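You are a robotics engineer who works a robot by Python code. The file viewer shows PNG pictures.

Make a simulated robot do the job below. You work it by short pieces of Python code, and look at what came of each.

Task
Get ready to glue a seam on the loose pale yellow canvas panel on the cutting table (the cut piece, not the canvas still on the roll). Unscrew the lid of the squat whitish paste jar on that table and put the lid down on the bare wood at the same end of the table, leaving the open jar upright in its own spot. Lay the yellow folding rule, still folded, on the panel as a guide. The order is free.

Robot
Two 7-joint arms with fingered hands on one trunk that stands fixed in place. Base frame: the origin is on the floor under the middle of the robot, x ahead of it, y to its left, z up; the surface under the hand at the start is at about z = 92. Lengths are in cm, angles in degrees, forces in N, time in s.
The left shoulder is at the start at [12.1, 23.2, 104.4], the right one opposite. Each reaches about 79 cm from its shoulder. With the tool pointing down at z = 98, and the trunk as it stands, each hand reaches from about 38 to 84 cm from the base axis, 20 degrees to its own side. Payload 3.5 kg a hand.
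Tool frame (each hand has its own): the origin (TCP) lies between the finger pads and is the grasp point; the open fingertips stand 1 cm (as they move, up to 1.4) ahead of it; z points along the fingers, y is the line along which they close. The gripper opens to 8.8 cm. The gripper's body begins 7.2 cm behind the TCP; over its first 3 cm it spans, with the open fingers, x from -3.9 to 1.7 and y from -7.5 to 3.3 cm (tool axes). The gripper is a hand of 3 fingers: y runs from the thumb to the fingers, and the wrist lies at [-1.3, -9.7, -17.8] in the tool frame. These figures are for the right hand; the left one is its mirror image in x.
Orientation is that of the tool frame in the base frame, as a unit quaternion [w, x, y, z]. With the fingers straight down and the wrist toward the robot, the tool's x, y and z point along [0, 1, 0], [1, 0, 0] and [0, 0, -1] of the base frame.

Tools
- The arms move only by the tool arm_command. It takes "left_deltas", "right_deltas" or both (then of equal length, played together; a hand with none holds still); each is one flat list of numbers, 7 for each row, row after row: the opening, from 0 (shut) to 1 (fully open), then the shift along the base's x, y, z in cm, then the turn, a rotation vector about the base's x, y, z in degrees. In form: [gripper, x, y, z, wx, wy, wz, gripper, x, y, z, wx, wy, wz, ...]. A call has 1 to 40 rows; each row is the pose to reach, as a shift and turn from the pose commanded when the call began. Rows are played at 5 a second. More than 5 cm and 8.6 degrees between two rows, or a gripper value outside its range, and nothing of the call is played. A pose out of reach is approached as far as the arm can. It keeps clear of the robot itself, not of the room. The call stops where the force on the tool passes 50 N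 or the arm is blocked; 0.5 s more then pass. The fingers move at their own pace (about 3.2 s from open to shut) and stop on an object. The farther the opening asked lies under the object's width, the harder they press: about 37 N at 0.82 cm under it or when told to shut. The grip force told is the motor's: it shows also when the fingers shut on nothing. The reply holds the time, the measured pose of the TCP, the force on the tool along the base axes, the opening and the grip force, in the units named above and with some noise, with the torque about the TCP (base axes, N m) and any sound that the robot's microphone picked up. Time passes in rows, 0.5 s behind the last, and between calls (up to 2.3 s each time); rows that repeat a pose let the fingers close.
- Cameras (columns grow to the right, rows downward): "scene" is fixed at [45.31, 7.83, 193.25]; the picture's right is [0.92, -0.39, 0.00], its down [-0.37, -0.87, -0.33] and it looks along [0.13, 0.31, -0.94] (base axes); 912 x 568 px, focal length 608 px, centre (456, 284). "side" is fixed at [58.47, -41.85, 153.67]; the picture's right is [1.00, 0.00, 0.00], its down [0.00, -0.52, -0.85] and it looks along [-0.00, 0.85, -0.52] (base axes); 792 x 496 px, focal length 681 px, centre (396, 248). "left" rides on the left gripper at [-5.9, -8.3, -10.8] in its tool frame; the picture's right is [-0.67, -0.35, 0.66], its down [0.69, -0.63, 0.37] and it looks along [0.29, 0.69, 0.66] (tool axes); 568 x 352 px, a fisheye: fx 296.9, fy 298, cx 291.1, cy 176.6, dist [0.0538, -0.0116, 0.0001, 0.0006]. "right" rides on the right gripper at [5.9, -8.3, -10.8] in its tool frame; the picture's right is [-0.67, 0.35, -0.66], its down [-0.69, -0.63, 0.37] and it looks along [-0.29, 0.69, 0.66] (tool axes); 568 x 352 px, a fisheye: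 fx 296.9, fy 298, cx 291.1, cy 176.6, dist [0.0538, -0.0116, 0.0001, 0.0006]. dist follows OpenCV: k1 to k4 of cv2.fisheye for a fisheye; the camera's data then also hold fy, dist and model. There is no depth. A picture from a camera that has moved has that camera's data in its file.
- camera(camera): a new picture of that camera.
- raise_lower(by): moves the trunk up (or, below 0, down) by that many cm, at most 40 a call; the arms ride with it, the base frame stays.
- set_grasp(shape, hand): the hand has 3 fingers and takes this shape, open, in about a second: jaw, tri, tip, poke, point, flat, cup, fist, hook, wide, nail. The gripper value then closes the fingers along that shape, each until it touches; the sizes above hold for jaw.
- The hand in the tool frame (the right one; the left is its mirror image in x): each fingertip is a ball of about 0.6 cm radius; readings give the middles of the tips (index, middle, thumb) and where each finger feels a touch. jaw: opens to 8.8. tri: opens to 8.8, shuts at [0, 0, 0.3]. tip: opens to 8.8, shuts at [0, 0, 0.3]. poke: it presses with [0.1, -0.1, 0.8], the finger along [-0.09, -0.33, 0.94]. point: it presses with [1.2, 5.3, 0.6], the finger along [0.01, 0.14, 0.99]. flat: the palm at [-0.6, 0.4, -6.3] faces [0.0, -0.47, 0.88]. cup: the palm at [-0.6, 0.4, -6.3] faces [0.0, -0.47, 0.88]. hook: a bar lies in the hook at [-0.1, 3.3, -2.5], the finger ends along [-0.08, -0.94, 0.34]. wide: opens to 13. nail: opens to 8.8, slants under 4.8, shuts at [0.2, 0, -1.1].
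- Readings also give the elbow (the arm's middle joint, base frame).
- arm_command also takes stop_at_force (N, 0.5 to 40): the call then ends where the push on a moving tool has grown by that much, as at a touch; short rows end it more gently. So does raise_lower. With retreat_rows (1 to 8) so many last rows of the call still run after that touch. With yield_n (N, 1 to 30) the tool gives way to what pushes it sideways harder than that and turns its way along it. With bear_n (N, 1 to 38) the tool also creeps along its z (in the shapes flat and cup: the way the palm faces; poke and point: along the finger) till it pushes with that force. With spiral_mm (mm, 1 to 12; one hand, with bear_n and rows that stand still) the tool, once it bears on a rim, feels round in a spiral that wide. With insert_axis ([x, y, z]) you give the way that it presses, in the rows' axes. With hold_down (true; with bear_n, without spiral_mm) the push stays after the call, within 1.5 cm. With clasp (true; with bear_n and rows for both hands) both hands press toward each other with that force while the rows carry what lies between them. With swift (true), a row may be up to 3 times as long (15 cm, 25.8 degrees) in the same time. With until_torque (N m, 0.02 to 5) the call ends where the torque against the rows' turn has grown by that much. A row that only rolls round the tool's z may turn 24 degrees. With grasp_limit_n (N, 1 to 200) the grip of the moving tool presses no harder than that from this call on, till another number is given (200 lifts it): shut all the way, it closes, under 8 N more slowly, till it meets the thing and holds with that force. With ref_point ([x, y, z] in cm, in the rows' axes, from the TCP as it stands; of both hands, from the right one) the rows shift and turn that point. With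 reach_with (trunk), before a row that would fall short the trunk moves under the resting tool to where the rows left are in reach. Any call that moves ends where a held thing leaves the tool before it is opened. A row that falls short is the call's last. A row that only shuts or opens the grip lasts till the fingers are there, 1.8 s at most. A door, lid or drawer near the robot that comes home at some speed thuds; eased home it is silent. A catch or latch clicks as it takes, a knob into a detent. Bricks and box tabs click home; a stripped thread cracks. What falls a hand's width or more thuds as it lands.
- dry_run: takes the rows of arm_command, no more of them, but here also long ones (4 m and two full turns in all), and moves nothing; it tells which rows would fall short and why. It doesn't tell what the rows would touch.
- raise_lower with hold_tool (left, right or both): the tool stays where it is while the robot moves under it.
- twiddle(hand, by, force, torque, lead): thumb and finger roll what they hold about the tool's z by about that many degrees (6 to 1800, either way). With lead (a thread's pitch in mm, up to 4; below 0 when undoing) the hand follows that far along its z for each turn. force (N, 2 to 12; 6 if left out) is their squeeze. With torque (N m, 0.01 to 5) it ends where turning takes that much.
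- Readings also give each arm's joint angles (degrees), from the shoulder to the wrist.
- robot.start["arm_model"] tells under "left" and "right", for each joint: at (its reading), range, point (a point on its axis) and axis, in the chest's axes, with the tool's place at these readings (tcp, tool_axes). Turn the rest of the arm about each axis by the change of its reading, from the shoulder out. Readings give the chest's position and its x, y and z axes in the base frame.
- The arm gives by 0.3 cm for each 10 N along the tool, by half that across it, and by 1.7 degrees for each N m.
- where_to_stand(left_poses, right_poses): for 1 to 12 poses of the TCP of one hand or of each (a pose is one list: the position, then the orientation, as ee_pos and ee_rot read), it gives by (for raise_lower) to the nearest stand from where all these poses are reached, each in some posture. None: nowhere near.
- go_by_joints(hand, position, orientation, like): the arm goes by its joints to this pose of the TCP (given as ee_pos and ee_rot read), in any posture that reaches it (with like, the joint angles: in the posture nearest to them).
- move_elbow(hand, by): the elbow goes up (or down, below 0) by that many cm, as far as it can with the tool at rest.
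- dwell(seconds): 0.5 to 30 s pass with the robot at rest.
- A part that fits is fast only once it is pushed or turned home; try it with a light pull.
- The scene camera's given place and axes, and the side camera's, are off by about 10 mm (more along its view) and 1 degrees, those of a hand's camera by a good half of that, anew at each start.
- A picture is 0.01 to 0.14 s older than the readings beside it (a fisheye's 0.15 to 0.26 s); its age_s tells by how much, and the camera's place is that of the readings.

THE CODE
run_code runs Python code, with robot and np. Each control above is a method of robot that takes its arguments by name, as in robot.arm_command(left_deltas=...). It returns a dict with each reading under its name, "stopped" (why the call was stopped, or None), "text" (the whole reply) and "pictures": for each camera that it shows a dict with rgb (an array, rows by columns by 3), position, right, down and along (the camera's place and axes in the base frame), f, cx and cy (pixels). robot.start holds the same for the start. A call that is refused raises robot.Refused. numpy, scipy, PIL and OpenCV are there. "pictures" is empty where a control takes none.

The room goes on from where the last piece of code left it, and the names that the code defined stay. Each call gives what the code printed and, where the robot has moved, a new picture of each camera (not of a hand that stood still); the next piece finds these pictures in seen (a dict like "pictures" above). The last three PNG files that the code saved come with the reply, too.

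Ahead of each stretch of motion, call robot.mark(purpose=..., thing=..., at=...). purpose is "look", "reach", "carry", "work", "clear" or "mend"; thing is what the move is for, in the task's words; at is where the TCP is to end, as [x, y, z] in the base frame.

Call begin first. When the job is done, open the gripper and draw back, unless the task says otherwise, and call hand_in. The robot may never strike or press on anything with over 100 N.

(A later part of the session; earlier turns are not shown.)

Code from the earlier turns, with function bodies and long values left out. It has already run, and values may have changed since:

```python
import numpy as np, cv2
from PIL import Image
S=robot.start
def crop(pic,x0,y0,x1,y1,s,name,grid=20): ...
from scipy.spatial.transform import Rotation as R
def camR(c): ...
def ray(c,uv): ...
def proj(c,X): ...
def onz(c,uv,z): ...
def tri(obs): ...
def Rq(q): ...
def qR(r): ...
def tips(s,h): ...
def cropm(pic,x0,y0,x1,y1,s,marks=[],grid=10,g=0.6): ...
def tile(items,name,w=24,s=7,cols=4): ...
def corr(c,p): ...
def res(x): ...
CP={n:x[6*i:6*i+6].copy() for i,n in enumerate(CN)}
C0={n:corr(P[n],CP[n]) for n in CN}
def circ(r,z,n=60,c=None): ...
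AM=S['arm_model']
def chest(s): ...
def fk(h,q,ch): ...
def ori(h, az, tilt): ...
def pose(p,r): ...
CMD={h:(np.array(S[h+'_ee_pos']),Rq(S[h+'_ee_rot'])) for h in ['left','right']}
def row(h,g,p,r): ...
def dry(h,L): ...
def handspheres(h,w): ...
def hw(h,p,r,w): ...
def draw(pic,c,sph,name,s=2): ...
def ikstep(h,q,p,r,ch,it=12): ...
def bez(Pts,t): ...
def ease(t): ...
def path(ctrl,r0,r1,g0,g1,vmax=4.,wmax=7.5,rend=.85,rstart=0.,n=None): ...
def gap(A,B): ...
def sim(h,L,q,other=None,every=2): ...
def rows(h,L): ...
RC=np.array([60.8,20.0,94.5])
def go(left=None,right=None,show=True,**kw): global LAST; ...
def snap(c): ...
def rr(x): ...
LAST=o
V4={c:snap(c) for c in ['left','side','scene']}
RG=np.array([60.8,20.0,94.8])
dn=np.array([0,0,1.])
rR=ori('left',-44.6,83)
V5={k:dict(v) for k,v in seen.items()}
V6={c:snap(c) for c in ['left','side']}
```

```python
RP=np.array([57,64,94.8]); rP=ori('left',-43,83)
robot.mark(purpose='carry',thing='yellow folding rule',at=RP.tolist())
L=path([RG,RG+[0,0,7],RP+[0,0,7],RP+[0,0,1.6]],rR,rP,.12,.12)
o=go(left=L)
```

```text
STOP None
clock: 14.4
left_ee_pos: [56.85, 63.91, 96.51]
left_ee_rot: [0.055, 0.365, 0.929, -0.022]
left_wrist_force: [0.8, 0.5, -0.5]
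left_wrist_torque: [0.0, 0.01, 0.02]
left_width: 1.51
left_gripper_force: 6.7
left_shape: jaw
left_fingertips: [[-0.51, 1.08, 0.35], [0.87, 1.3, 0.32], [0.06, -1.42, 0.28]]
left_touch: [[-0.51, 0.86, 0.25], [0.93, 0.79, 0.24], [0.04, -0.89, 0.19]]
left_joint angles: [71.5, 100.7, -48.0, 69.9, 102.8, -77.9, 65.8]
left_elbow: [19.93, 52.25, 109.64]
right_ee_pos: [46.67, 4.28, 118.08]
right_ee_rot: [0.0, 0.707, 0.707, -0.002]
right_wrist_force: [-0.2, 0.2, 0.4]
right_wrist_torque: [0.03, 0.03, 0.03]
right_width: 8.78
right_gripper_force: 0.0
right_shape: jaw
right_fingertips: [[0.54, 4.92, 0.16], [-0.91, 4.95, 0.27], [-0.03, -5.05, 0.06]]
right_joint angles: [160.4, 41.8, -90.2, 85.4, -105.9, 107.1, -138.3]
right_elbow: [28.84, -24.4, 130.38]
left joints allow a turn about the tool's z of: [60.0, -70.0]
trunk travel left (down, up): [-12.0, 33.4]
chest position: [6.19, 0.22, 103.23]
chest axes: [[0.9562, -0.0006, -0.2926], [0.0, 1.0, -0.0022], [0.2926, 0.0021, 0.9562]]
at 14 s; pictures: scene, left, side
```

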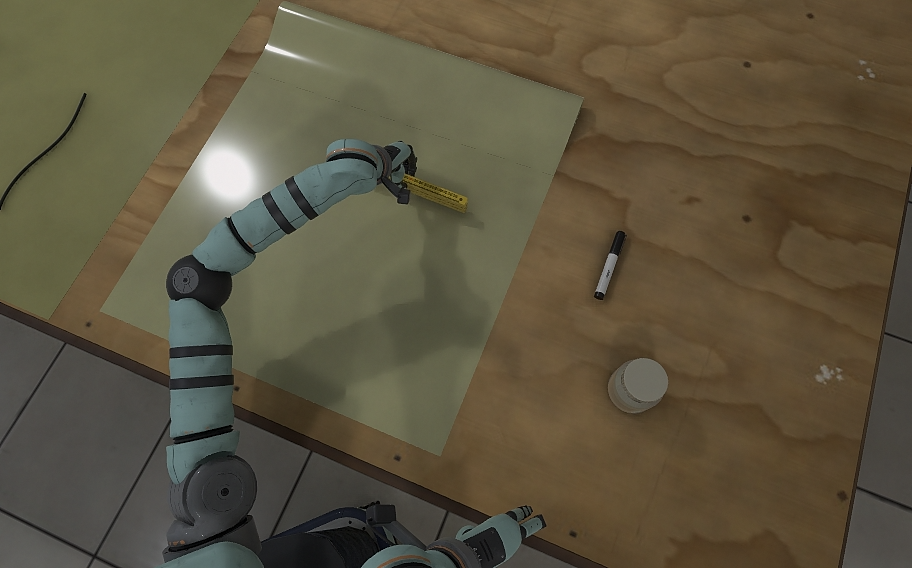

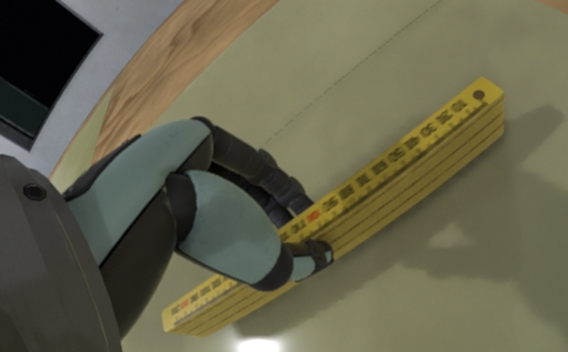

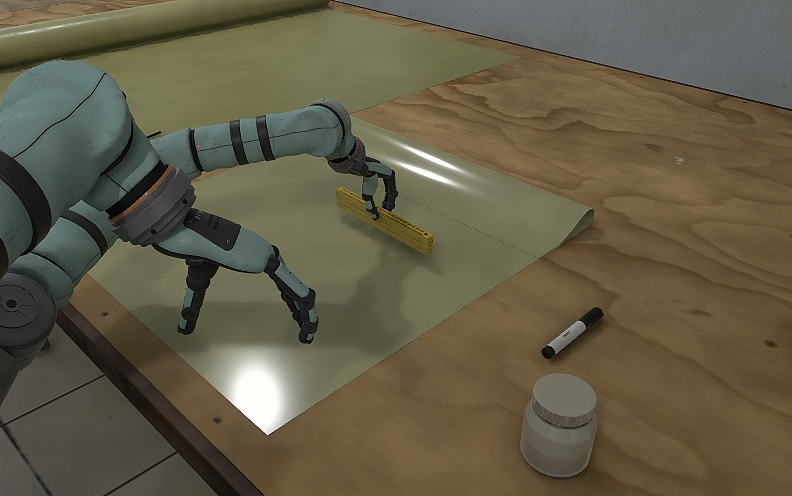

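```python
o=go(left=[(.12,RP+[0,0,z],rP) for z in (1.15,.75,.4,.15,-.05,-.2)],stop_at_force=3)
```

```text
STOP stopped in row 6 (left hand): the force on the tool changed by as much as was asked; the commanded pose now lies on the row's line, as far along as the tool got
clock: 16.3
left_ee_pos: [56.84, 63.88, 94.97]
left_ee_rot: [0.055, 0.365, 0.929, -0.022]
left_wrist_force: [0.1, -0.4, 1.3]
left_wrist_torque: [0.0, 0.0, 0.01]
left_width: 1.52
left_gripper_force: 6.7
left_shape: jaw
left_fingertips: [[-0.46, 1.21, 0.21], [0.87, 1.3, 0.32], [0.01, -1.28, 0.2]]
left_touch: [[-0.6, 0.77, 0.34], [0.95, 0.81, 0.34], [-0.05, -0.92, 0.2]]
left_joint angles: [69.2, 100.9, -48.6, 70.8, 102.2, -74.6, 65.8]
left_elbow: [19.73, 52.05, 109.47]
right_ee_pos: [46.64, 4.25, 118.08]
right_ee_rot: [0.0, 0.707, 0.707, -0.002]
right_wrist_force: [0.3, -0.8, -0.3]
right_wrist_torque: [-0.06, 0.01, 0.03]
right_width: 8.78
right_gripper_force: 0.1
right_shape: jaw
right_fingertips: [[0.54, 4.92, 0.16], [-0.91, 4.95, 0.27], [-0.03, -5.05, 0.06]]
right_joint angles: [160.4, 41.7, -90.3, 85.3, -105.9, 107.1, -138.3]
right_elbow: [28.84, -24.4, 130.38]
left joints allow a turn about the tool's z of: [70.0, -70.0]
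trunk travel left (down, up): [-12.1, 33.4]
chest position: [6.14, 0.17, 103.24]
chest axes: [[0.9564, -0.0005, -0.2921], [0.0, 1.0, -0.0018], [0.2921, 0.0017, 0.9564]]
stopped in row 6 (left hand): the force on the tool changed by as much as was asked; the commanded pose now lies on the row's line, as far along as the tool got
at 16 s; pictures: scene, left, side
```

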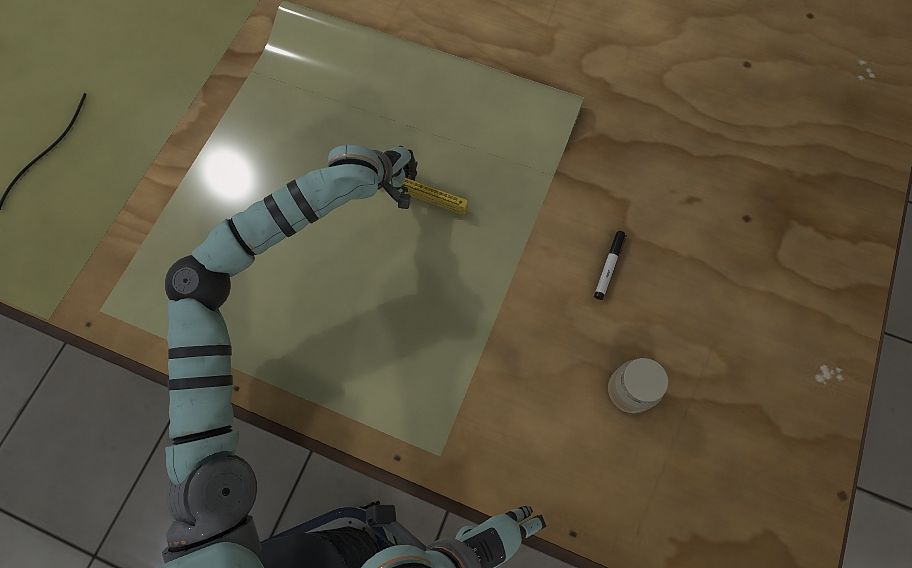

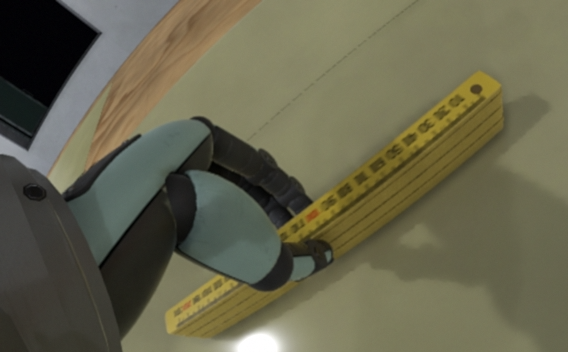

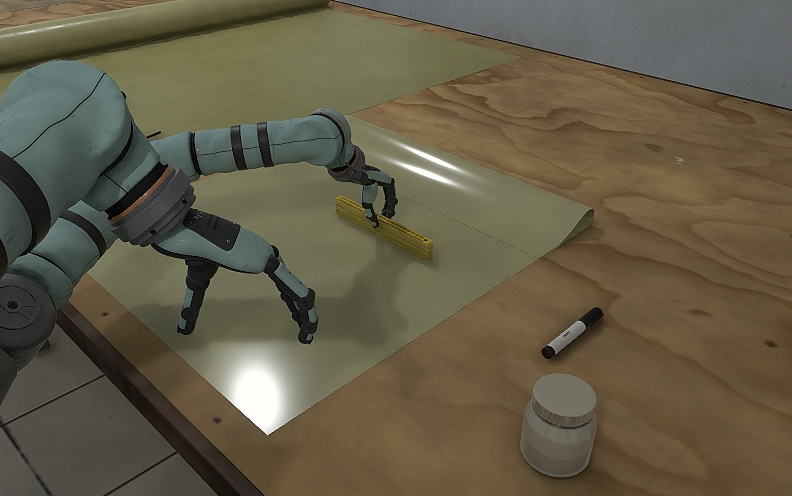

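```python
CMD['left']=(np.array([57,64,94.85]),rP)
ch=chest(LAST)
J=np.array([77.78,14.33,0])
def rpose(az,tilt,roll,z,depth=.7):
    r=ori('right',az,tilt)*R.from_rotvec([0,0,np.radians(roll)])
    a=np.radians(az); return J+[depth*np.cos(a),depth*np.sin(a),z],r
def rpath(az,tilt,roll,z):
    p,r=rpose(az,tilt,roll,z); b=-r.apply([0,0,1])
    return path([CMD['right'][0],(56,-2,112),p+12*b+[-3,0,1],p+5*b],CMD['right'][1],r,1,1,rend=.95)+[(1,p+2.5*b,r),(1,p,r)]
for az,tilt,roll in [(78,30,0),(75,25,0),(70,22,0),(75,20,0),(65,20,0),(62,15,0),(70,25,-8),(70,22,8)]:
    L=rpath(az,tilt,roll,95.2)
    print(az,tilt,roll,len(L),robot.dry_run(right_deltas=rows('right',L))['text'].split('\n')[0])
    sim('right',L,LAST['right_joint angles'],every=100)
```

```text
78 30 0 17 every row is in reach
0 [ 47.56   3.69 117.47] err 0.0 [ 157.   44.  -89.   87. -107.  104. -134.] elbow [ 30. -25. 129.] low 116.5 
16 [77.93 15.01 95.2 ] err 0.0 [ 107.   10.  -67.   27. -108.   28. -112.] elbow [ 41. -14. 103.] low 93.6 
75 25 0 17 every row is in reach
0 [ 47.56   3.69 117.46] err 0.0 [ 157.   44.  -89.   87. -107.  104. -134.] elbow [ 30. -26. 129.] low 116.5 
16 [77.96 15.01 95.2 ] err 0.0 [ 105.   13.  -71.   35. -122.   23.  -88.] elbow [ 41. -16. 102.] low 93.6 
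70 22 0 17 every row is in reach
0 [ 47.55   3.69 117.46] err 0.0 [ 157.   44.  -89.   87. -107.  104. -134.] elbow [ 30. -26. 129.] low 116.5 
16 [78.02 14.99 95.2 ] err 0.0 [ 104.   14.  -71.   40. -146.   26.  -63.] elbow [ 42. -17. 102.] low 93.6 
75 20 0 17 every row is in reach
0 [ 47.56   3.68 117.46] err 0.0 [ 157.   44.  -89.   87. -107.  103. -134.] elbow [ 30. -26. 129.] low 116.5 
16 [77.96 15.01 95.2 ] err 0.0 [ 103.   14.  -70.   37. -128.   18.  -78.] elbow [ 42. -17. 101.] low 93.6 
65 20 0 16 every row is in reach
0 [ 47.63   3.64 117.4 ] err 0.0 [ 157.   44.  -89.   88. -107.  103. -133.] elbow [ 30. -26. 129.] low 116.5 
15 [78.08 14.96 95.2 ] err 0.0 [ 107.   14.  -82.   43. -158.   29.  -39.] elbow [ 42. -16. 103.] low 93.6 
62 15 0 16 right hand would fall short: row 12, 13, 14, 15, 16 (row 12: joint 5 at its end (1 is at the shoulder); short by 1.5 cm and 4.0 degrees; another posture of the arm reaches the last pose; with reach_with the robot looks for a place from which the rows are in reach)
0 [ 47.63   3.64 117.4 ] err 0.0 [ 157.   44.  -89.   88. -107.  103. -132.] elbow [ 30. -26. 129.] low 116.5 
15 [78.11 14.95 95.2 ] err 0.2 [ 124.    8. -133.   43. -164.   23.   28.] elbow [ 40. -12. 109.] low 93.3 
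70 25 -8 17 every row is in reach
0 [ 47.55   3.69 117.46] err 0.0 [ 158.   44.  -89.   88. -107.  103. -134.] elbow [ 30. -26. 129.] low 116.5 
16 [78.02 14.99 95.2 ] err 0.0 [ 104.   14.  -71.   40. -148.   23.  -68.] elbow [ 42. -17. 102.] low 93.9 
70 22 8 17 every row is in reach
0 [ 47.55   3.69 117.46] err 0.0 [ 158.   44.  -89.   87. -107.  104. -134.] elbow [ 30. -26. 129.] low 116.5 
16 [78.02 14.99 95.2 ] err 0.0 [ 106.   13.  -72.   38. -137.   31.  -66.] elbow [ 41. -16. 103.] low 93.0
at 16 s; pictures: scene, side
```

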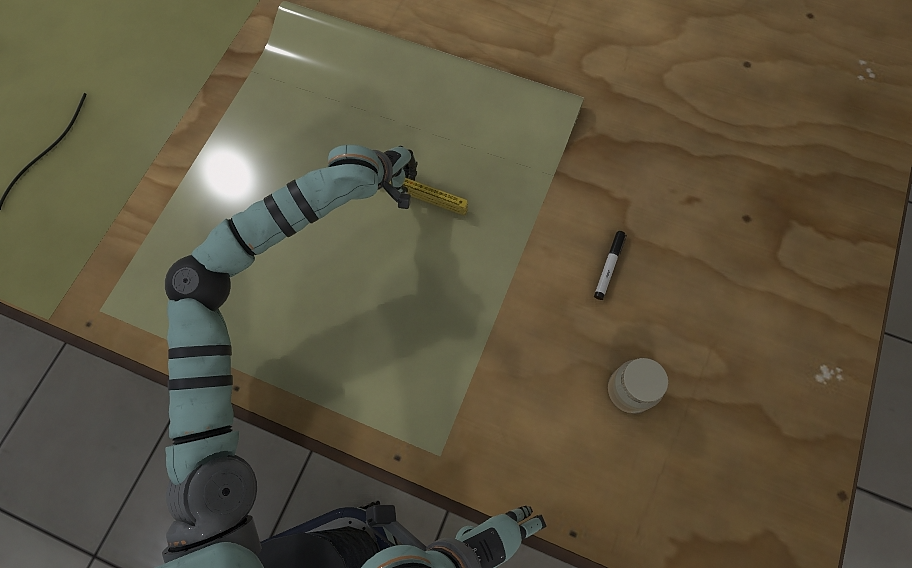

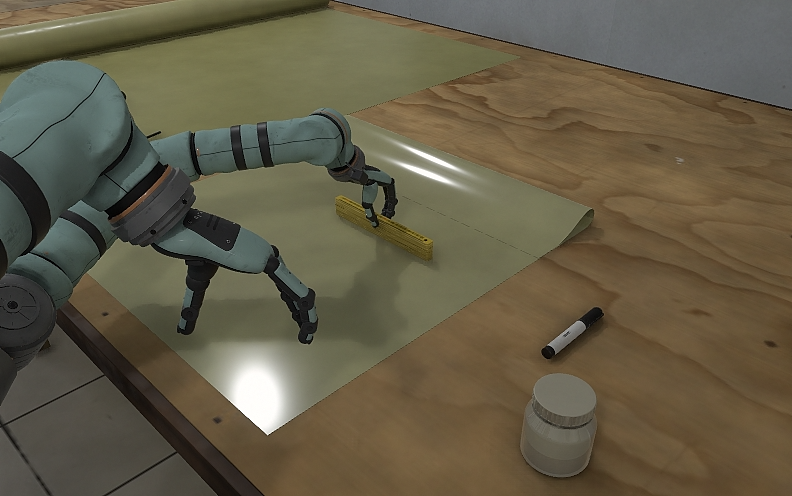

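```python
def lpose(az,tilt,z=100.4):
    # mean of the finger tips (tool [0.15,0,0.3]) on the lid's axis at height z
    r=ori('left',az,tilt); return J+[0,0,z]-r.apply([.12,0,.28]),r
for cfg in [(78,22,-6,95.0),(80,22,-8,95.0),(82,22,-10,95.0),(78,20,0,95.2),(76,24,-10,95.)]:
    p,r=rpose(*cfg); B=hw('right',p,r,8); lo=B[0][:,2]-B[1]
    print(cfg,{t:round(min(l for l,tt in zip(lo,B[2]) if tt==t),1) for t in set(B[2])})
    LR=rpath(*cfg)[2::3][:-1]+[(1,p,r)]
    for lt in [60,68,75]:
        azs=list(range(-100,10,5))
        print('  ',lt,[(az,)+gap(hw('left',*lpose(az,lt),8.2),B) for az in (-45,-30,-15,0)])
        p0,r0=lpose(-80,lt)
        LL=path([CMD['left'][0],CMD['left'][0]+[0,0,12],p0+[-8,10,6],p0+[0,0,1]],rP,r0,1,1,n=len(LR))+[(1,)+lpose(az,lt) for az in azs]
        t=robot.dry_run(left_deltas=rows('left',LL),right_deltas=rows('right',LR+[LR[-1]]*len(azs)))['text']
        print('     first stroke row',len(LR)+1,[l[:200] for l in t.split('\n') if 'fingertips' not in l])
```

```text
(78, 22, -6, 95.0) {'flange': np.float64(94.1), 'wrist': np.float64(94.5), 'cam': np.float64(102.0), 'thumb': np.float64(93.9), 'mid': np.float64(93.9), 'index': np.float64(95.2), 'mount': np.float64(100.2), 'palm': np.float64(94.6)}
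   60 [(-45, 1.9, 'thumb', 'thumb'), (-30, 1.4, 'thumb', 'palm'), (-15, 1.0, 'thumb', 'palm'), (0, 0.9, 'thumb', 'palm')]
     first stroke row 6 ['left hand would fall short: row 27 (row 27: the arm is stretched; short by 0.2 cm and 7.0 degrees; no clear posture reaches the last pose from here; it does with the tool turned by [3.0, -30.0, 0.0] d']
   68 [(-45, 1.9, 'thumb', 'thumb'), (-30, 1.4, 'thumb', 'palm'), (-15, 1.0, 'thumb', 'palm'), (0, 0.9, 'thumb', 'palm')]
     first stroke row 6 ['left hand would fall short: row 24, 25, 26, 27 (row 24: the arm is stretched; short by 0.2 cm and 5.0 degrees; no clear posture reaches the last pose from here; it does with the tool turned by [-18.0,']
   75 [(-45, 1.9, 'thumb', 'thumb'), (-30, 1.4, 'thumb', 'palm'), (-15, 1.0, 'thumb', 'palm'), (0, 0.8, 'thumb', 'palm')]
     first stroke row 6 ['left hand would fall short: row 21, 22, 23, 24, 25, 26, 27 (row 21: the arm is stretched; short by 0.1 cm and 5.0 degrees; no clear posture reaches the last pose from here; with reach_with the robot l']
(80, 22, -8, 95.0) {'flange': np.float64(93.9), 'wrist': np.float64(94.2), 'cam': np.float64(101.6), 'thumb': np.float64(93.7), 'mid': np.float64(94.0), 'index': np.float64(95.3), 'mount': np.float64(100.0), 'palm': np.float64(94.5)}
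   60 [(-45, 2.1, 'thumb', 'thumb'), (-30, 1.5, 'thumb', 'palm'), (-15, 1.1, 'thumb', 'palm'), (0, 0.8, 'thumb', 'palm')]
     first stroke row 6 ['left hand would fall short: row 27 (row 27: the arm is stretched; short by 0.2 cm and 7.0 degrees; no clear posture reaches the last pose from here; it does with the tool turned by [3.0, -30.0, 0.0] d']
   68 [(-45, 2.1, 'thumb', 'thumb'), (-30, 1.5, 'thumb', 'palm'), (-15, 1.1, 'thumb', 'palm'), (0, 0.8, 'thumb', 'palm')]
     first stroke row 6 ['left hand would fall short: row 24, 25, 26, 27 (row 24: the arm is stretched; short by 0.2 cm and 5.0 degrees; no clear posture reaches the last pose from here; it does with the tool turned by [-18.0,']
   75 [(-45, 2.0, 'thumb', 'thumb'), (-30, 1.5, 'thumb', 'palm'), (-15, 1.0, 'thumb', 'palm'), (0, 0.8, 'thumb', 'palm')]
     first stroke row 6 ['left hand would fall short: row 21, 22, 23, 24, 25, 26, 27 (row 21: the arm is stretched; short by 0.1 cm and 5.0 degrees; no clear posture reaches the last pose from here; with reach_with the robot l']
(82, 22, -10, 95.0) {'flange': np.float64(93.7), 'wrist': np.float64(94.0), 'cam': np.float64(101.3), 'thumb': np.float64(93.6), 'mid': np.float64(94.2), 'index': np.float64(95.5), 'mount': np.float64(99.7), 'palm': np.float64(94.4)}
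   60 [(-45, 2.2, 'thumb', 'thumb'), (-30, 1.6, 'thumb', 'palm'), (-15, 1.1, 'thumb', 'palm'), (0, 0.8, 'thumb', 'palm')]
     first stroke row 6 ['left hand would fall short: row 27 (row 27: the arm is stretched; short by 0.2 cm and 7.0 degrees; no clear posture reaches the last pose from here; it does with the tool turned by [3.0, -30.0, 0.0] d']
   68 [(-45, 2.2, 'thumb', 'thumb'), (-30, 1.6, 'thumb', 'palm'), (-15, 1.1, 'thumb', 'palm'), (0, 0.8, 'thumb', 'palm')]
     first stroke row 6 ['left hand would fall short: row 24, 25, 26, 27 (row 24: the arm is stretched; short by 0.2 cm and 5.0 degrees; no clear posture reaches the last pose from here; it does with the tool turned by [-18.0,']
   75 [(-45, 2.2, 'thumb', 'thumb'), (-30, 1.6, 'thumb', 'palm'), (-15, 1.1, 'thumb', 'palm'), (0, 0.8, 'thumb', 'palm')]
     first stroke row 6 ['left hand would fall short: row 21, 22, 23, 24, 25, 26, 27 (row 21: the arm is stretched; short by 0.1 cm and 5.0 degrees; no clear posture reaches the last pose from here; with reach_with the robot l']
(78, 20, 0, 95.2) {'flange': np.float64(94.4), 'wrist': np.float64(94.9), 'cam': np.float64(102.8), 'thumb': np.float64(94.5), 'mid': np.float64(93.6), 'index': np.float64(95.0), 'mount': np.float64(100.6), 'palm': np.float64(94.7)}
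   60 [(-45, 1.7, 'thumb', 'thumb'), (-30, 1.5, 'thumb', 'palm'), (-15, 0.7, 'flange', 'cam'), (0, 0.9, 'flange', 'cam')]
     first stroke row 6 ['left hand would fall short: row 27 (row 27: the arm is stretched; short by 0.2 cm and 7.0 degrees; no clear posture reaches the last pose from here; it does with the tool turned by [3.0, -30.0, 0.0] d']
   68 [(-45, 1.7, 'thumb', 'thumb'), (-30, 1.5, 'thumb', 'palm'), (-15, 1.1, 'thumb', 'palm'), (0, 1.1, 'thumb', 'palm')]
     first stroke row 6 ['left hand would fall short: row 24, 25, 26, 27 (row 24: the arm is stretched; short by 0.2 cm and 5.0 degrees; no clear posture reaches the last pose from here; it does with the tool turned by [-18.0,']
   75 [(-45, 1.7, 'thumb', 'thumb'), (-30, 1.5, 'thumb', 'palm'), (-15, 1.1, 'thumb', 'palm'), (0, 1.1, 'thumb', 'palm')]
     first stroke row 6 ['left hand would fall short: row 21, 22, 23, 24, 25, 26, 27 (row 21: the arm is stretched; short by 0.1 cm and 5.0 degrees; no clear posture reaches the last pose from here; with reach_with the robot l']
(76, 24, -10, 95.0) {'flange': np.float64(94.1), 'wrist': np.float64(94.5), 'cam': np.float64(101.6), 'thumb': np.float64(93.6), 'mid': np.float64(94.1), 'index': np.float64(95.4), 'mount': np.float64(100.2), 'palm': np.float64(94.7)}
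   60 [(-45, 1.9, 'thumb', 'thumb'), (-30, 1.1, 'thumb', 'palm'), (-15, 0.8, 'thumb', 'palm'), (0, 0.5, 'thumb', 'palm')]
     first stroke row 6 ['left hand would fall short: row 27 (row 27: the arm is stretched; short by 0.2 cm and 7.0 degrees; no clear posture reaches the last pose from here; it does with the tool turned by [3.0, -30.0, 0.0] d']
   68 [(-45, 1.9, 'thumb', 'palm'), (-30, 1.1, 'thumb', 'palm'), (-15, 0.8, 'thumb', 'palm'), (0, 0.5, 'thumb', 'palm')]
     first stroke row 6 ['left hand would fall short: row 24, 25, 26, 27 (row 24: the arm is stretched; short by 0.2 cm and 5.0 degrees; no clear posture reaches the last pose from here; it does with the tool turned by [-18.0,']
   75 [(-45, 1.8, 'thumb', 'palm'), (-30, 1.1, 'thumb', 'palm'), (-15, 0.8, 'thumb', 'palm'), (0, 0.5, 'thumb', 'palm')]
     first stroke row 6 ['left hand would fall short: row 21, 22, 23, 24, 25, 26, 27 (row 21: the arm is stretched; short by 0.1 cm and 5.0 degrees; no clear posture reaches the last pose from here; with reach_with the robot l']
at 16 s; pictures: scene, side
```

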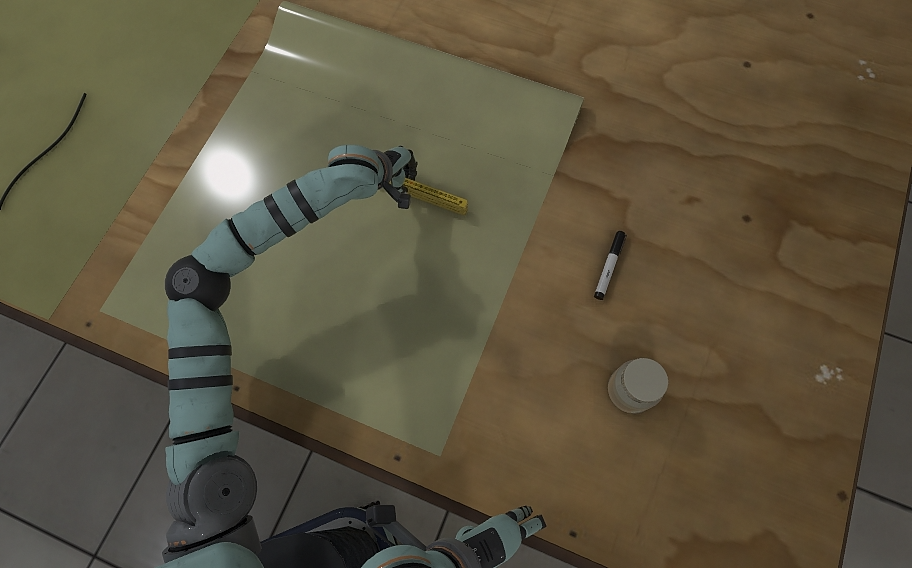

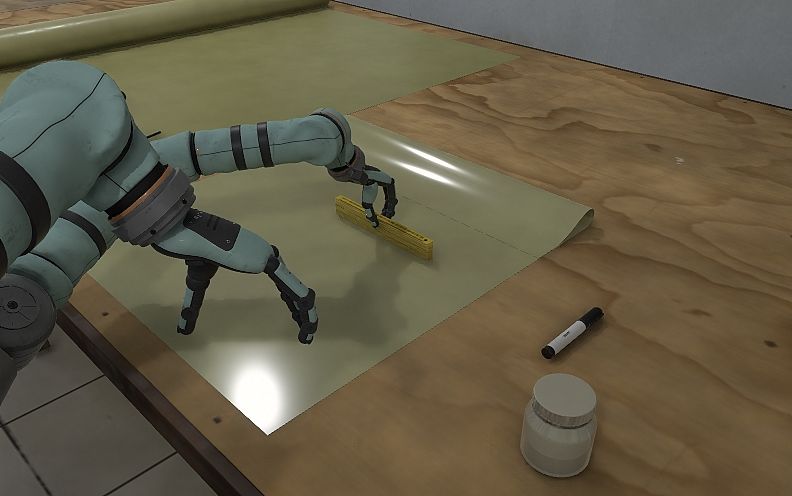

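```python
p=CMD['left'][0].copy()
robot.mark(purpose='clear',thing='yellow folding rule',at=(p+[.5,-.6,5.5]).tolist())
o=go(left=[(.36,p,rP),(.42,p+[0,0,1.2],rP),(.48,p+[0,0,3.2],rP),(.54,p+[.5,-.6,5.5],rP)],show=False)
print(o['stopped'],o['left_ee_pos'],CMD['left'][0],o['left_width'])
ch=chest(LAST)
RCFG=(79,22,-7,94.9); pR,rJ=rpose(*RCFG); bR=-rJ.apply([0,0,1])
LT=62; pL,rL=lpose(-95,LT)
N=18
LR=path([CMD['right'][0],(56,-2,112),pR+13*bR+[-4,0,1],pR+6*bR],CMD['right'][1],rJ,1,.92,rend=.95,n=N)
LL=path([CMD['left'][0],CMD['left'][0]+[3,-5,6],pL+[-5,14,8],pL+[0,2,4.5]],rP,rL,.54,1,n=N)
def chk(h,L):
    A=[(0,)+CMD[h]]+L
    return max(np.linalg.norm(a[1]-b[1]) for a,b in zip(A[:-1],A[1:])),max(np.degrees((a[2]*b[2].inv()).magnitude()) for a,b in zip(A[:-1],A[1:]))
print(chk('left',LL),chk('right',LR))
qr=sim('right',LR+[(1,pR,rJ)],LAST['right_joint angles'])
ql=sim('left',LL,LAST['left_joint angles'])
sim('left',[(1,)+lpose(a,LT) for a in range(-95,0,5)],ql,every=1)
print([gap(hw('left',a[1],a[2],8.8),hw('right',b[1],b[2],13))[0] for a,b in zip(LL,LR)])
print(robot.dry_run(left_deltas=rows('left',LL),right_deltas=rows('right',LR))['text'])
```

```text
None [57.45, 63.34, 100.68] [ 57.5   63.4  100.35] 4.56
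(np.float64(4.657213426442505), np.float64(4.191553860379443)) (np.float64(3.1459253448151663), np.float64(4.577950428844111))
0 [ 47.37   3.79 117.58] err 0.0 [ 158.   43.  -89.   87. -107.  104. -135.] elbow [ 30. -25. 129.] low 116.6 
2 [ 49.83   2.62 115.96] err 0.0 [ 152.   49.  -86.   92. -108.   96. -127.] elbow [ 32. -29. 127.] low 115.0 
4 [ 53.55   1.67 113.45] err 0.0 [ 143.   53.  -84.   96. -111.   86. -119.] elbow [ 34. -31. 124.] low 112.5 
6 [ 58.22   1.46 110.23] err 0.0 [ 134.   55.  -82.   96. -115.   74. -112.] elbow [ 36. -33. 121.] low 109.2 
8 [ 63.29   2.17 106.69] err 0.0 [ 123.   53.  -80.   92. -119.   61. -104.] elbow [ 38. -34. 116.] low 105.6 
10 [ 68.11   3.68 103.3 ] err 0.0 [ 114.   49.  -77.   84. -122.   48.  -98.] elbow [ 40. -32. 112.] low 102.1 
12 [ 72.07   5.64 100.5 ] err 0.0 [ 107.   42.  -74.   74. -124.   37.  -94.] elbow [ 41. -30. 107.] low 99.3 
14 [74.85  7.57 98.55] err 0.0 [ 102.   35.  -70.   64. -124.   27.  -92.] elbow [ 42. -27. 104.] low 97.3 
16 [76.44  9.08 97.44] err 0.0 [  99.   29.  -67.   56. -123.   19.  -91.] elbow [ 42. -25. 102.] low 96.2 
18 [77.91 15.02 94.9 ] err 0.0 [ 102.   12.  -68.   31.  -93.   13. -121.] elbow [ 41. -16. 101.] low 93.6 
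0 [ 57.74  62.97 100.8 ] err 0.0 [ 78.  97. -45.  63. 104. -87.  62.] elbow [ 22.  51. 110.] low 99.7 
2 [ 58.75  61.   102.14] err 0.0 [ 81.  95. -43.  61. 108. -89.  57.] elbow [ 23.  51. 110.] low 101.0 
4 [ 60.65  56.93 103.75] err 0.0 [ 85.  91. -41.  61. 112. -92.  55.] elbow [ 25.  50. 109.] low 102.5 
6 [ 63.45  50.56 105.26] err 0.0 [ 90.  85. -41.  61. 114. -96.  56.] elbow [ 27.  49. 109.] low 103.9 
8 [ 66.89  42.5  106.34] err 0.0 [ 95.  77. -41.  60. 114. -97.  58.] elbow [ 31.  46. 109.] low 104.9 
10 [ 70.46  34.   106.82] err 0.0 [100.  67. -42.  56. 113. -95.  56.] elbow [ 35.  42. 109.] low 105.4 
12 [ 73.61  26.43 106.69] err 0.0 [104.  55. -42.  46. 111. -93.  51.] elbow [ 38.  37. 109.] low 105.3 
14 [ 75.96  20.75 106.13] err 0.0 [109.  45. -41.  32. 111. -89.  41.] elbow [ 41.  32. 110.] low 104.8 
16 [ 77.39  17.3  105.46] err 0.0 [114.  36. -42.  18. 109. -86.  34.] elbow [ 41.  27. 112.] low 104.1 
17 [ 77.78  16.36 105.2 ] err 0.1 [117.  33. -42.  10. 108. -84.  30.] elbow [ 41.  25. 113.] low 103.9 
0 [ 77.78  14.36 100.7 ] err 0.6 [116.  27. -42.   2. 109. -80.  23.] elbow [ 41.  22. 112.] low 99.4 
1 [ 77.78  14.36 100.7 ] err 1.2 [117.  27. -45.   2. 108. -78.  29.] elbow [ 41.  22. 112.] low 99.4 
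2 [ 77.78  14.36 100.7 ] err 1.8 [117.  26. -49.   2. 107. -77.  34.] elbow [ 41.  21. 112.] low 99.4 
3 [ 77.78  14.36 100.7 ] err 2.3 [118.  25. -54.   2. 107. -77.  40.] elbow [ 41.  20. 112.] low 99.4 
4 [ 77.77  14.35 100.7 ] err 2.7 [118.  24. -59.   2. 108. -76.  46.] elbow [ 41.  20. 112.] low 99.4 
5 [ 77.77  14.35 100.7 ] err 3.1 [119.  23. -64.   2. 108. -76.  53.] elbow [ 41.  19. 112.] low 99.4 
6 [ 77.77  14.35 100.7 ] err 3.3 [120.  22. -70.   2. 109. -76.  60.] elbow [ 41.  19. 111.] low 99.4 
7 [ 77.77  14.35 100.7 ] err 3.5 [120.  21. -75.   2. 110. -77.  67.] elbow [ 41.  18. 111.] low 99.4 
8 [ 77.77  14.35 100.7 ] err 3.6 [121.  20. -81.   2. 111. -78.  75.] elbow [ 41.  17. 111.] low 99.4 
9 [ 77.76  14.35 100.7 ] err 3.6 [121.  19. -86.   2. 112. -79.  82.] elbow [ 41.  16. 111.] low 99.4 
10 [ 77.76  14.35 100.7 ] err 3.5 [122.  17. -91.   2. 113. -81.  90.] elbow [ 41.  16. 111.] low 99.4 
11 [ 77.76  14.35 100.7 ] err 3.3 [122.  16. -96.   2. 114. -83.  97.] elbow [ 41.  15. 110.] low 99.4 
12 [ 77.76  14.34 100.7 ] err 3.0 [ 122.   15. -100.    2.  115.  -85.  105.] elbow [ 41.  15. 110.] low 99.4 
13 [ 77.76  14.34 100.7 ] err 2.6 [ 122.   14. -103.    2.  116.  -88.  111.] elbow [ 41.  14. 110.] low 99.4 
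14 [ 77.76  14.34 100.7 ] err 2.1 [ 122.   13. -106.    2.  117.  -90.  118.] elbow [ 40.  14. 110.] low 99.4 
15 [ 77.76  14.34 100.7 ] err 1.6 [ 122.   12. -107.    2.  117.  -93.  125.] elbow [ 40.  13. 109.] low 99.4 
16 [ 77.76  14.34 100.7 ] err 1.0 [ 122.   11. -109.    2.  117.  -96.  131.] elbow [ 40.  13. 109.] low 99.4 
17 [ 77.75  14.33 100.7 ] err 0.4 [ 122.   10. -109.    2.  117.  -98.  137.] elbow [ 40.  13. 109.] low 99.4 
18 [ 77.75  14.33 100.7 ] err 0.2 [ 124.   15. -108.   15.  116. -103.  150.] elbow [ 40.  15. 111.] low 99.4 
[44.7, 45.3, 45.1, 44.4, 43.2, 41.4, 39.1, 36.4, 33.3, 30.2, 27.1, 23.9, 20.0, 16.1, 13.0, 10.8, 9.2, 8.3]
every row is in reach
left fingertips at the last pose, as now bent (base frame): [[80.5, 15.4, 105.3], [80.7, 16.7, 104.6], [74.7, 16.5, 105.1]]
right fingertips at the last pose, as now bent (base frame): [[81.4, 9.0, 98.3], [81.6, 8.6, 97.0], [71.7, 10.2, 96.8]]
at 19 s; pictures: scene, left, side
```

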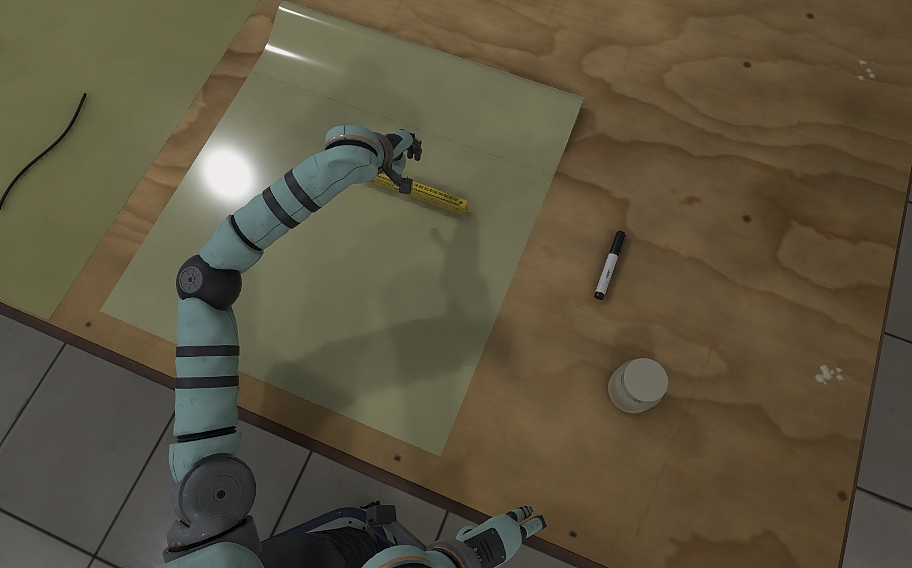

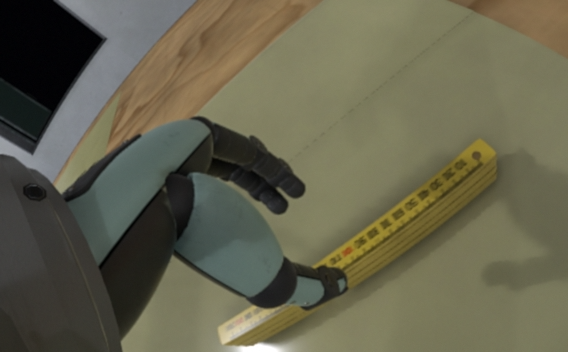

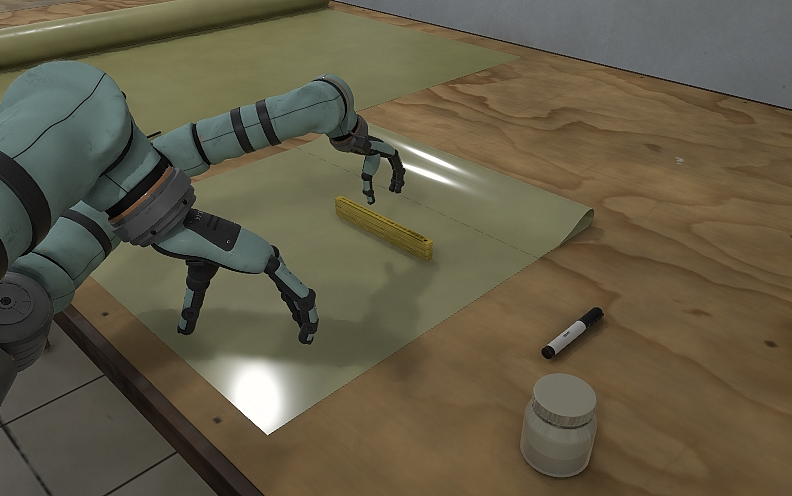

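```python
sh=fk('left',LAST['left_joint angles'],ch)[2]
def meet(p,a,q,b):
    t=np.linalg.lstsq(np.c_[a,-np.array(b)],np.array(q)-p,rcond=None)[0]; return np.array(p)+t[0]*np.array(a)
m=AM['left']; SH=ch[0]+ch[1]@meet(m['point'][0],m['axis'][0],m['point'][1],m['axis'][1]); print(SH)
def wd(p,r): return np.linalg.norm(p+r.apply([1.3,-9.7,-17.8])-SH)
for q4 in [2,5,10,20,30]:
    q=list(LAST['left_joint angles']);q[3]=q4;p_,T_,_=fk('left',q,ch);print(q4,wd(p_,R.from_matrix(T_)))
print(fk('left',LAST['left_joint angles'],ch)[0],LAST['left_ee_pos'])
print(list(range(-100,10,10)))
for t in [50,55,58,62,68]: print(t,np.array([wd(*lpose(a,t)) for a in range(-100,10,10)]))
```

```text
[ 10.19  23.46 104.03]
2 59.13366706881801
5 59.27371617605568
10 59.416978421788016
20 59.364714733617454
30 58.861426764392824
[ 57.09  63.23 100.89] [57.45, 63.34, 100.68]
[-100, -90, -80, -70, -60, -50, -40, -30, -20, -10, 0]
50 [61.15 58.76 56.68 55.02 53.86 53.27 53.3  53.94 55.15 56.85 58.96]
55 [61.03 58.88 57.05 55.63 54.7  54.32 54.5  55.24 56.5  58.19 60.25]
58 [60.96 58.96 57.28 56.02 55.24 54.98 55.26 56.06 57.35 59.04 61.05]
62 [60.88 59.08 57.62 56.57 55.98 55.89 56.3  57.19 58.51 60.2  62.17]
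68 [60.75 59.28 58.16 57.43 57.15 57.31 57.92 58.94 60.32 62.   63.9 ]
at 19 s; pictures: none, as the robot has not moved
```

```python
import copy
AM=copy.deepcopy(S['arm_model'])
for h in AM: AM[h]['range'][3][0]=15
for t in [50,55,58,62]:
    q0=np.array([110,45,-60,45,110,-90,80.])
    q0,e=ikstep('left',q0,*lpose(-55,t),ch,it=40); out={}
    for rng in (range(-60,-106,-5),range(-50,6,5)):
        q=q0
        for a in rng:
            q,e=ikstep('left',q,*lpose(a,t),ch,it=25); out[a]=(int(q[3]),round(float(e),1),int(q[6]))
    print(t,[(a,)+out[a] for a in (-100,-95,-90,-85,-50,-25,-20,-15,-10,-5,0)])
```

```text
50 [(-100, 15, 0.2, 25), (-95, 32, 0.0, 37), (-90, 42, 0.0, 47), (-85, 49, 0.0, 56), (-50, 70, 0.0, 123), (-25, 65, 0.0, 157), (-20, 62, 0.0, 162), (-15, 58, 0.0, 167), (-10, 54, 0.0, 171), (-5, 48, 0.0, 172), (0, 40, 0.0, 171)]
55 [(-100, 15, 0.1, 25), (-95, 32, 0.0, 38), (-90, 41, 0.0, 48), (-85, 47, 0.0, 57), (-50, 65, 0.0, 120), (-25, 59, 0.0, 152), (-20, 55, 0.0, 157), (-15, 51, 0.0, 161), (-10, 46, 0.0, 165), (-5, 39, 0.0, 167), (0, 28, 0.0, 168)]
58 [(-100, 15, 0.1, 25), (-95, 32, 0.0, 38), (-90, 40, 0.0, 48), (-85, 46, 0.0, 58), (-50, 63, 0.0, 118), (-25, 55, 0.0, 149), (-20, 51, 0.0, 153), (-15, 46, 0.0, 157), (-10, 40, 0.0, 160), (-5, 31, 0.0, 162), (0, 15, 0.1, 158)]
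62 [(-100, 16, 0.0, 26), (-95, 32, 0.0, 39), (-90, 39, 0.0, 49), (-85, 45, 0.0, 58), (-50, 58, 0.0, 115), (-25, 48, 0.0, 144), (-20, 44, 0.0, 148), (-15, 38, 0.0, 151), (-10, 29, 0.0, 153), (-5, 15, 0.2, 150), (0, 15, 0.9, 156)]
at 19 s; pictures: none, as the robot has not moved
```

```python
LT=60; pL,rL=lpose(-94,LT)
LL=path([CMD['left'][0],CMD['left'][0]+[3,-5,6],pL+[-6,13,7],pL+[-.6,1.5,3.8]],rP,rL,.54,1,n=N)
print(chk('left',LL))
robot.mark(purpose='reach',thing='whitish paste jar',at=pR.tolist())
o=robot.set_grasp(shape='wide',hand='right')
o=go(left=LL,right=LR)
print(CMD['left'][0],CMD['right'][0])
```

```text
(np.float64(4.6909470552390395), np.float64(4.178256040088993))
STOP None
clock: 24.2
left_ee_pos: [76.96, 15.84, 104.57]
left_ee_rot: [0.175, 0.707, 0.659, -0.188]
left_wrist_force: [0.1, 0.5, 0.4]
left_wrist_torque: [-0.02, 0.03, 0.02]
left_width: 8.58
left_gripper_force: 0.1
left_shape: jaw
left_fingertips: [[-0.52, 4.86, 0.22], [0.86, 5.07, 0.33], [-0.05, -5.03, 0.06]]
left_joint angles: [108.1, 41.8, -42.5, 35.8, 108.3, -84.6, 45.9]
left_elbow: [41.2, 30.58, 109.23]
right_ee_pos: [76.99, 9.4, 97.26]
right_ee_rot: [-0.328, 0.608, 0.565, 0.452]
right_wrist_force: [1.1, 0.7, 0.4]
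right_wrist_torque: [0.03, -0.02, 0.0]
right_width: 12.01
right_gripper_force: 0.0
right_shape: wide
right_fingertips: [[0.53, 6.59, -0.72], [-0.9, 6.65, -0.76], [0.01, -6.76, -0.98]]
right_joint angles: [99.3, 29.0, -66.7, 56.4, -124.5, 19.0, -90.5]
right_elbow: [42.29, -24.79, 101.62]
left joints allow a turn about the tool's z of: [20.0, -30.0]
right joints allow a turn about the tool's z of: [50.0, -50.0]
trunk travel left (down, up): [-12.1, 33.4]
chest position: [6.37, 0.11, 103.03]
chest axes: [[0.9548, -0.0002, -0.2972], [0.0, 1.0, -0.0007], [0.2972, 0.0007, 0.9548]]
[ 77.18  15.87 104.5 ] [76.85  9.56 97.15]
at 24 s; pictures: scene, right, left, side
```

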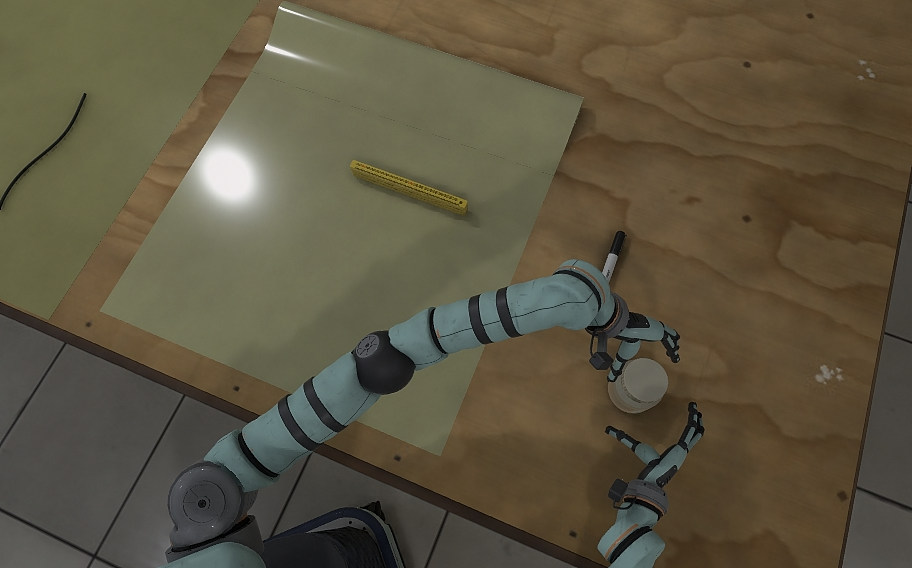

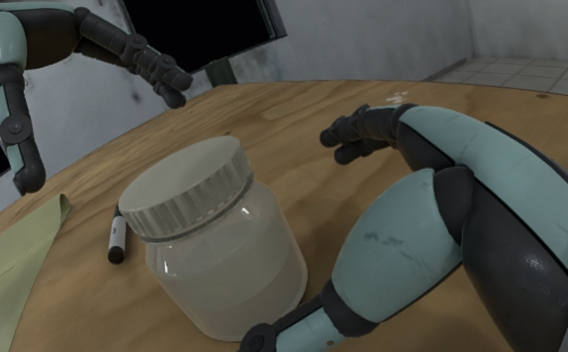

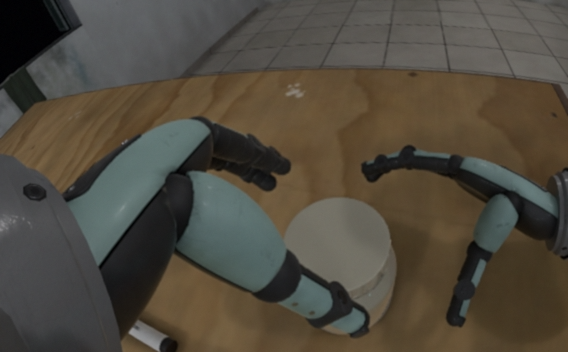

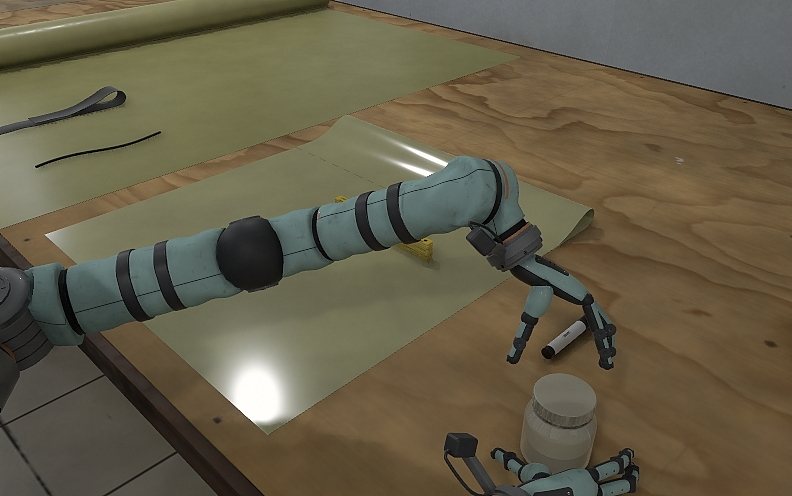

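```python
V7={k:dict(v) for k,v in seen.items()}; S7=LAST
def ctips(h,s=None):
    s=s or LAST; return CMD[h][0]+CMD[h][1].apply(np.array(s[h+'_fingertips']))
def jarM(c=None,dz=0): 
    c=J[:2] if c is None else c
    return np.vstack([circ(3.35,101.2+dz,40,c),circ(3.35,99.65+dz,40,c),circ(3.9,92.3,40,c),circ(4.0,97.6,40,c)])
T=np.vstack([ctips('left'),ctips('right')]); M=np.vstack([jarM(),T])
Image.fromarray(cropm(V7['right'],0,50,380,352,3,proj(corr(V7['right'],CP['right']),M),grid=20)).save('a.png')
Image.fromarray(cropm(V7['left'],230,130,500,352,4,proj(corr(V7['left'],CP['left']),M),grid=20)).save('b.png')
Image.fromarray(np.hstack([cropm(V7['side'],480,330,650,490,5,proj(C0['side'],T)),cropm(V7['scene'],590,310,720,470,5,proj(C0['scene'],T))])).save('c.png')
```

```text
at 24 s; pictures: a.png, b.png, c.png
```

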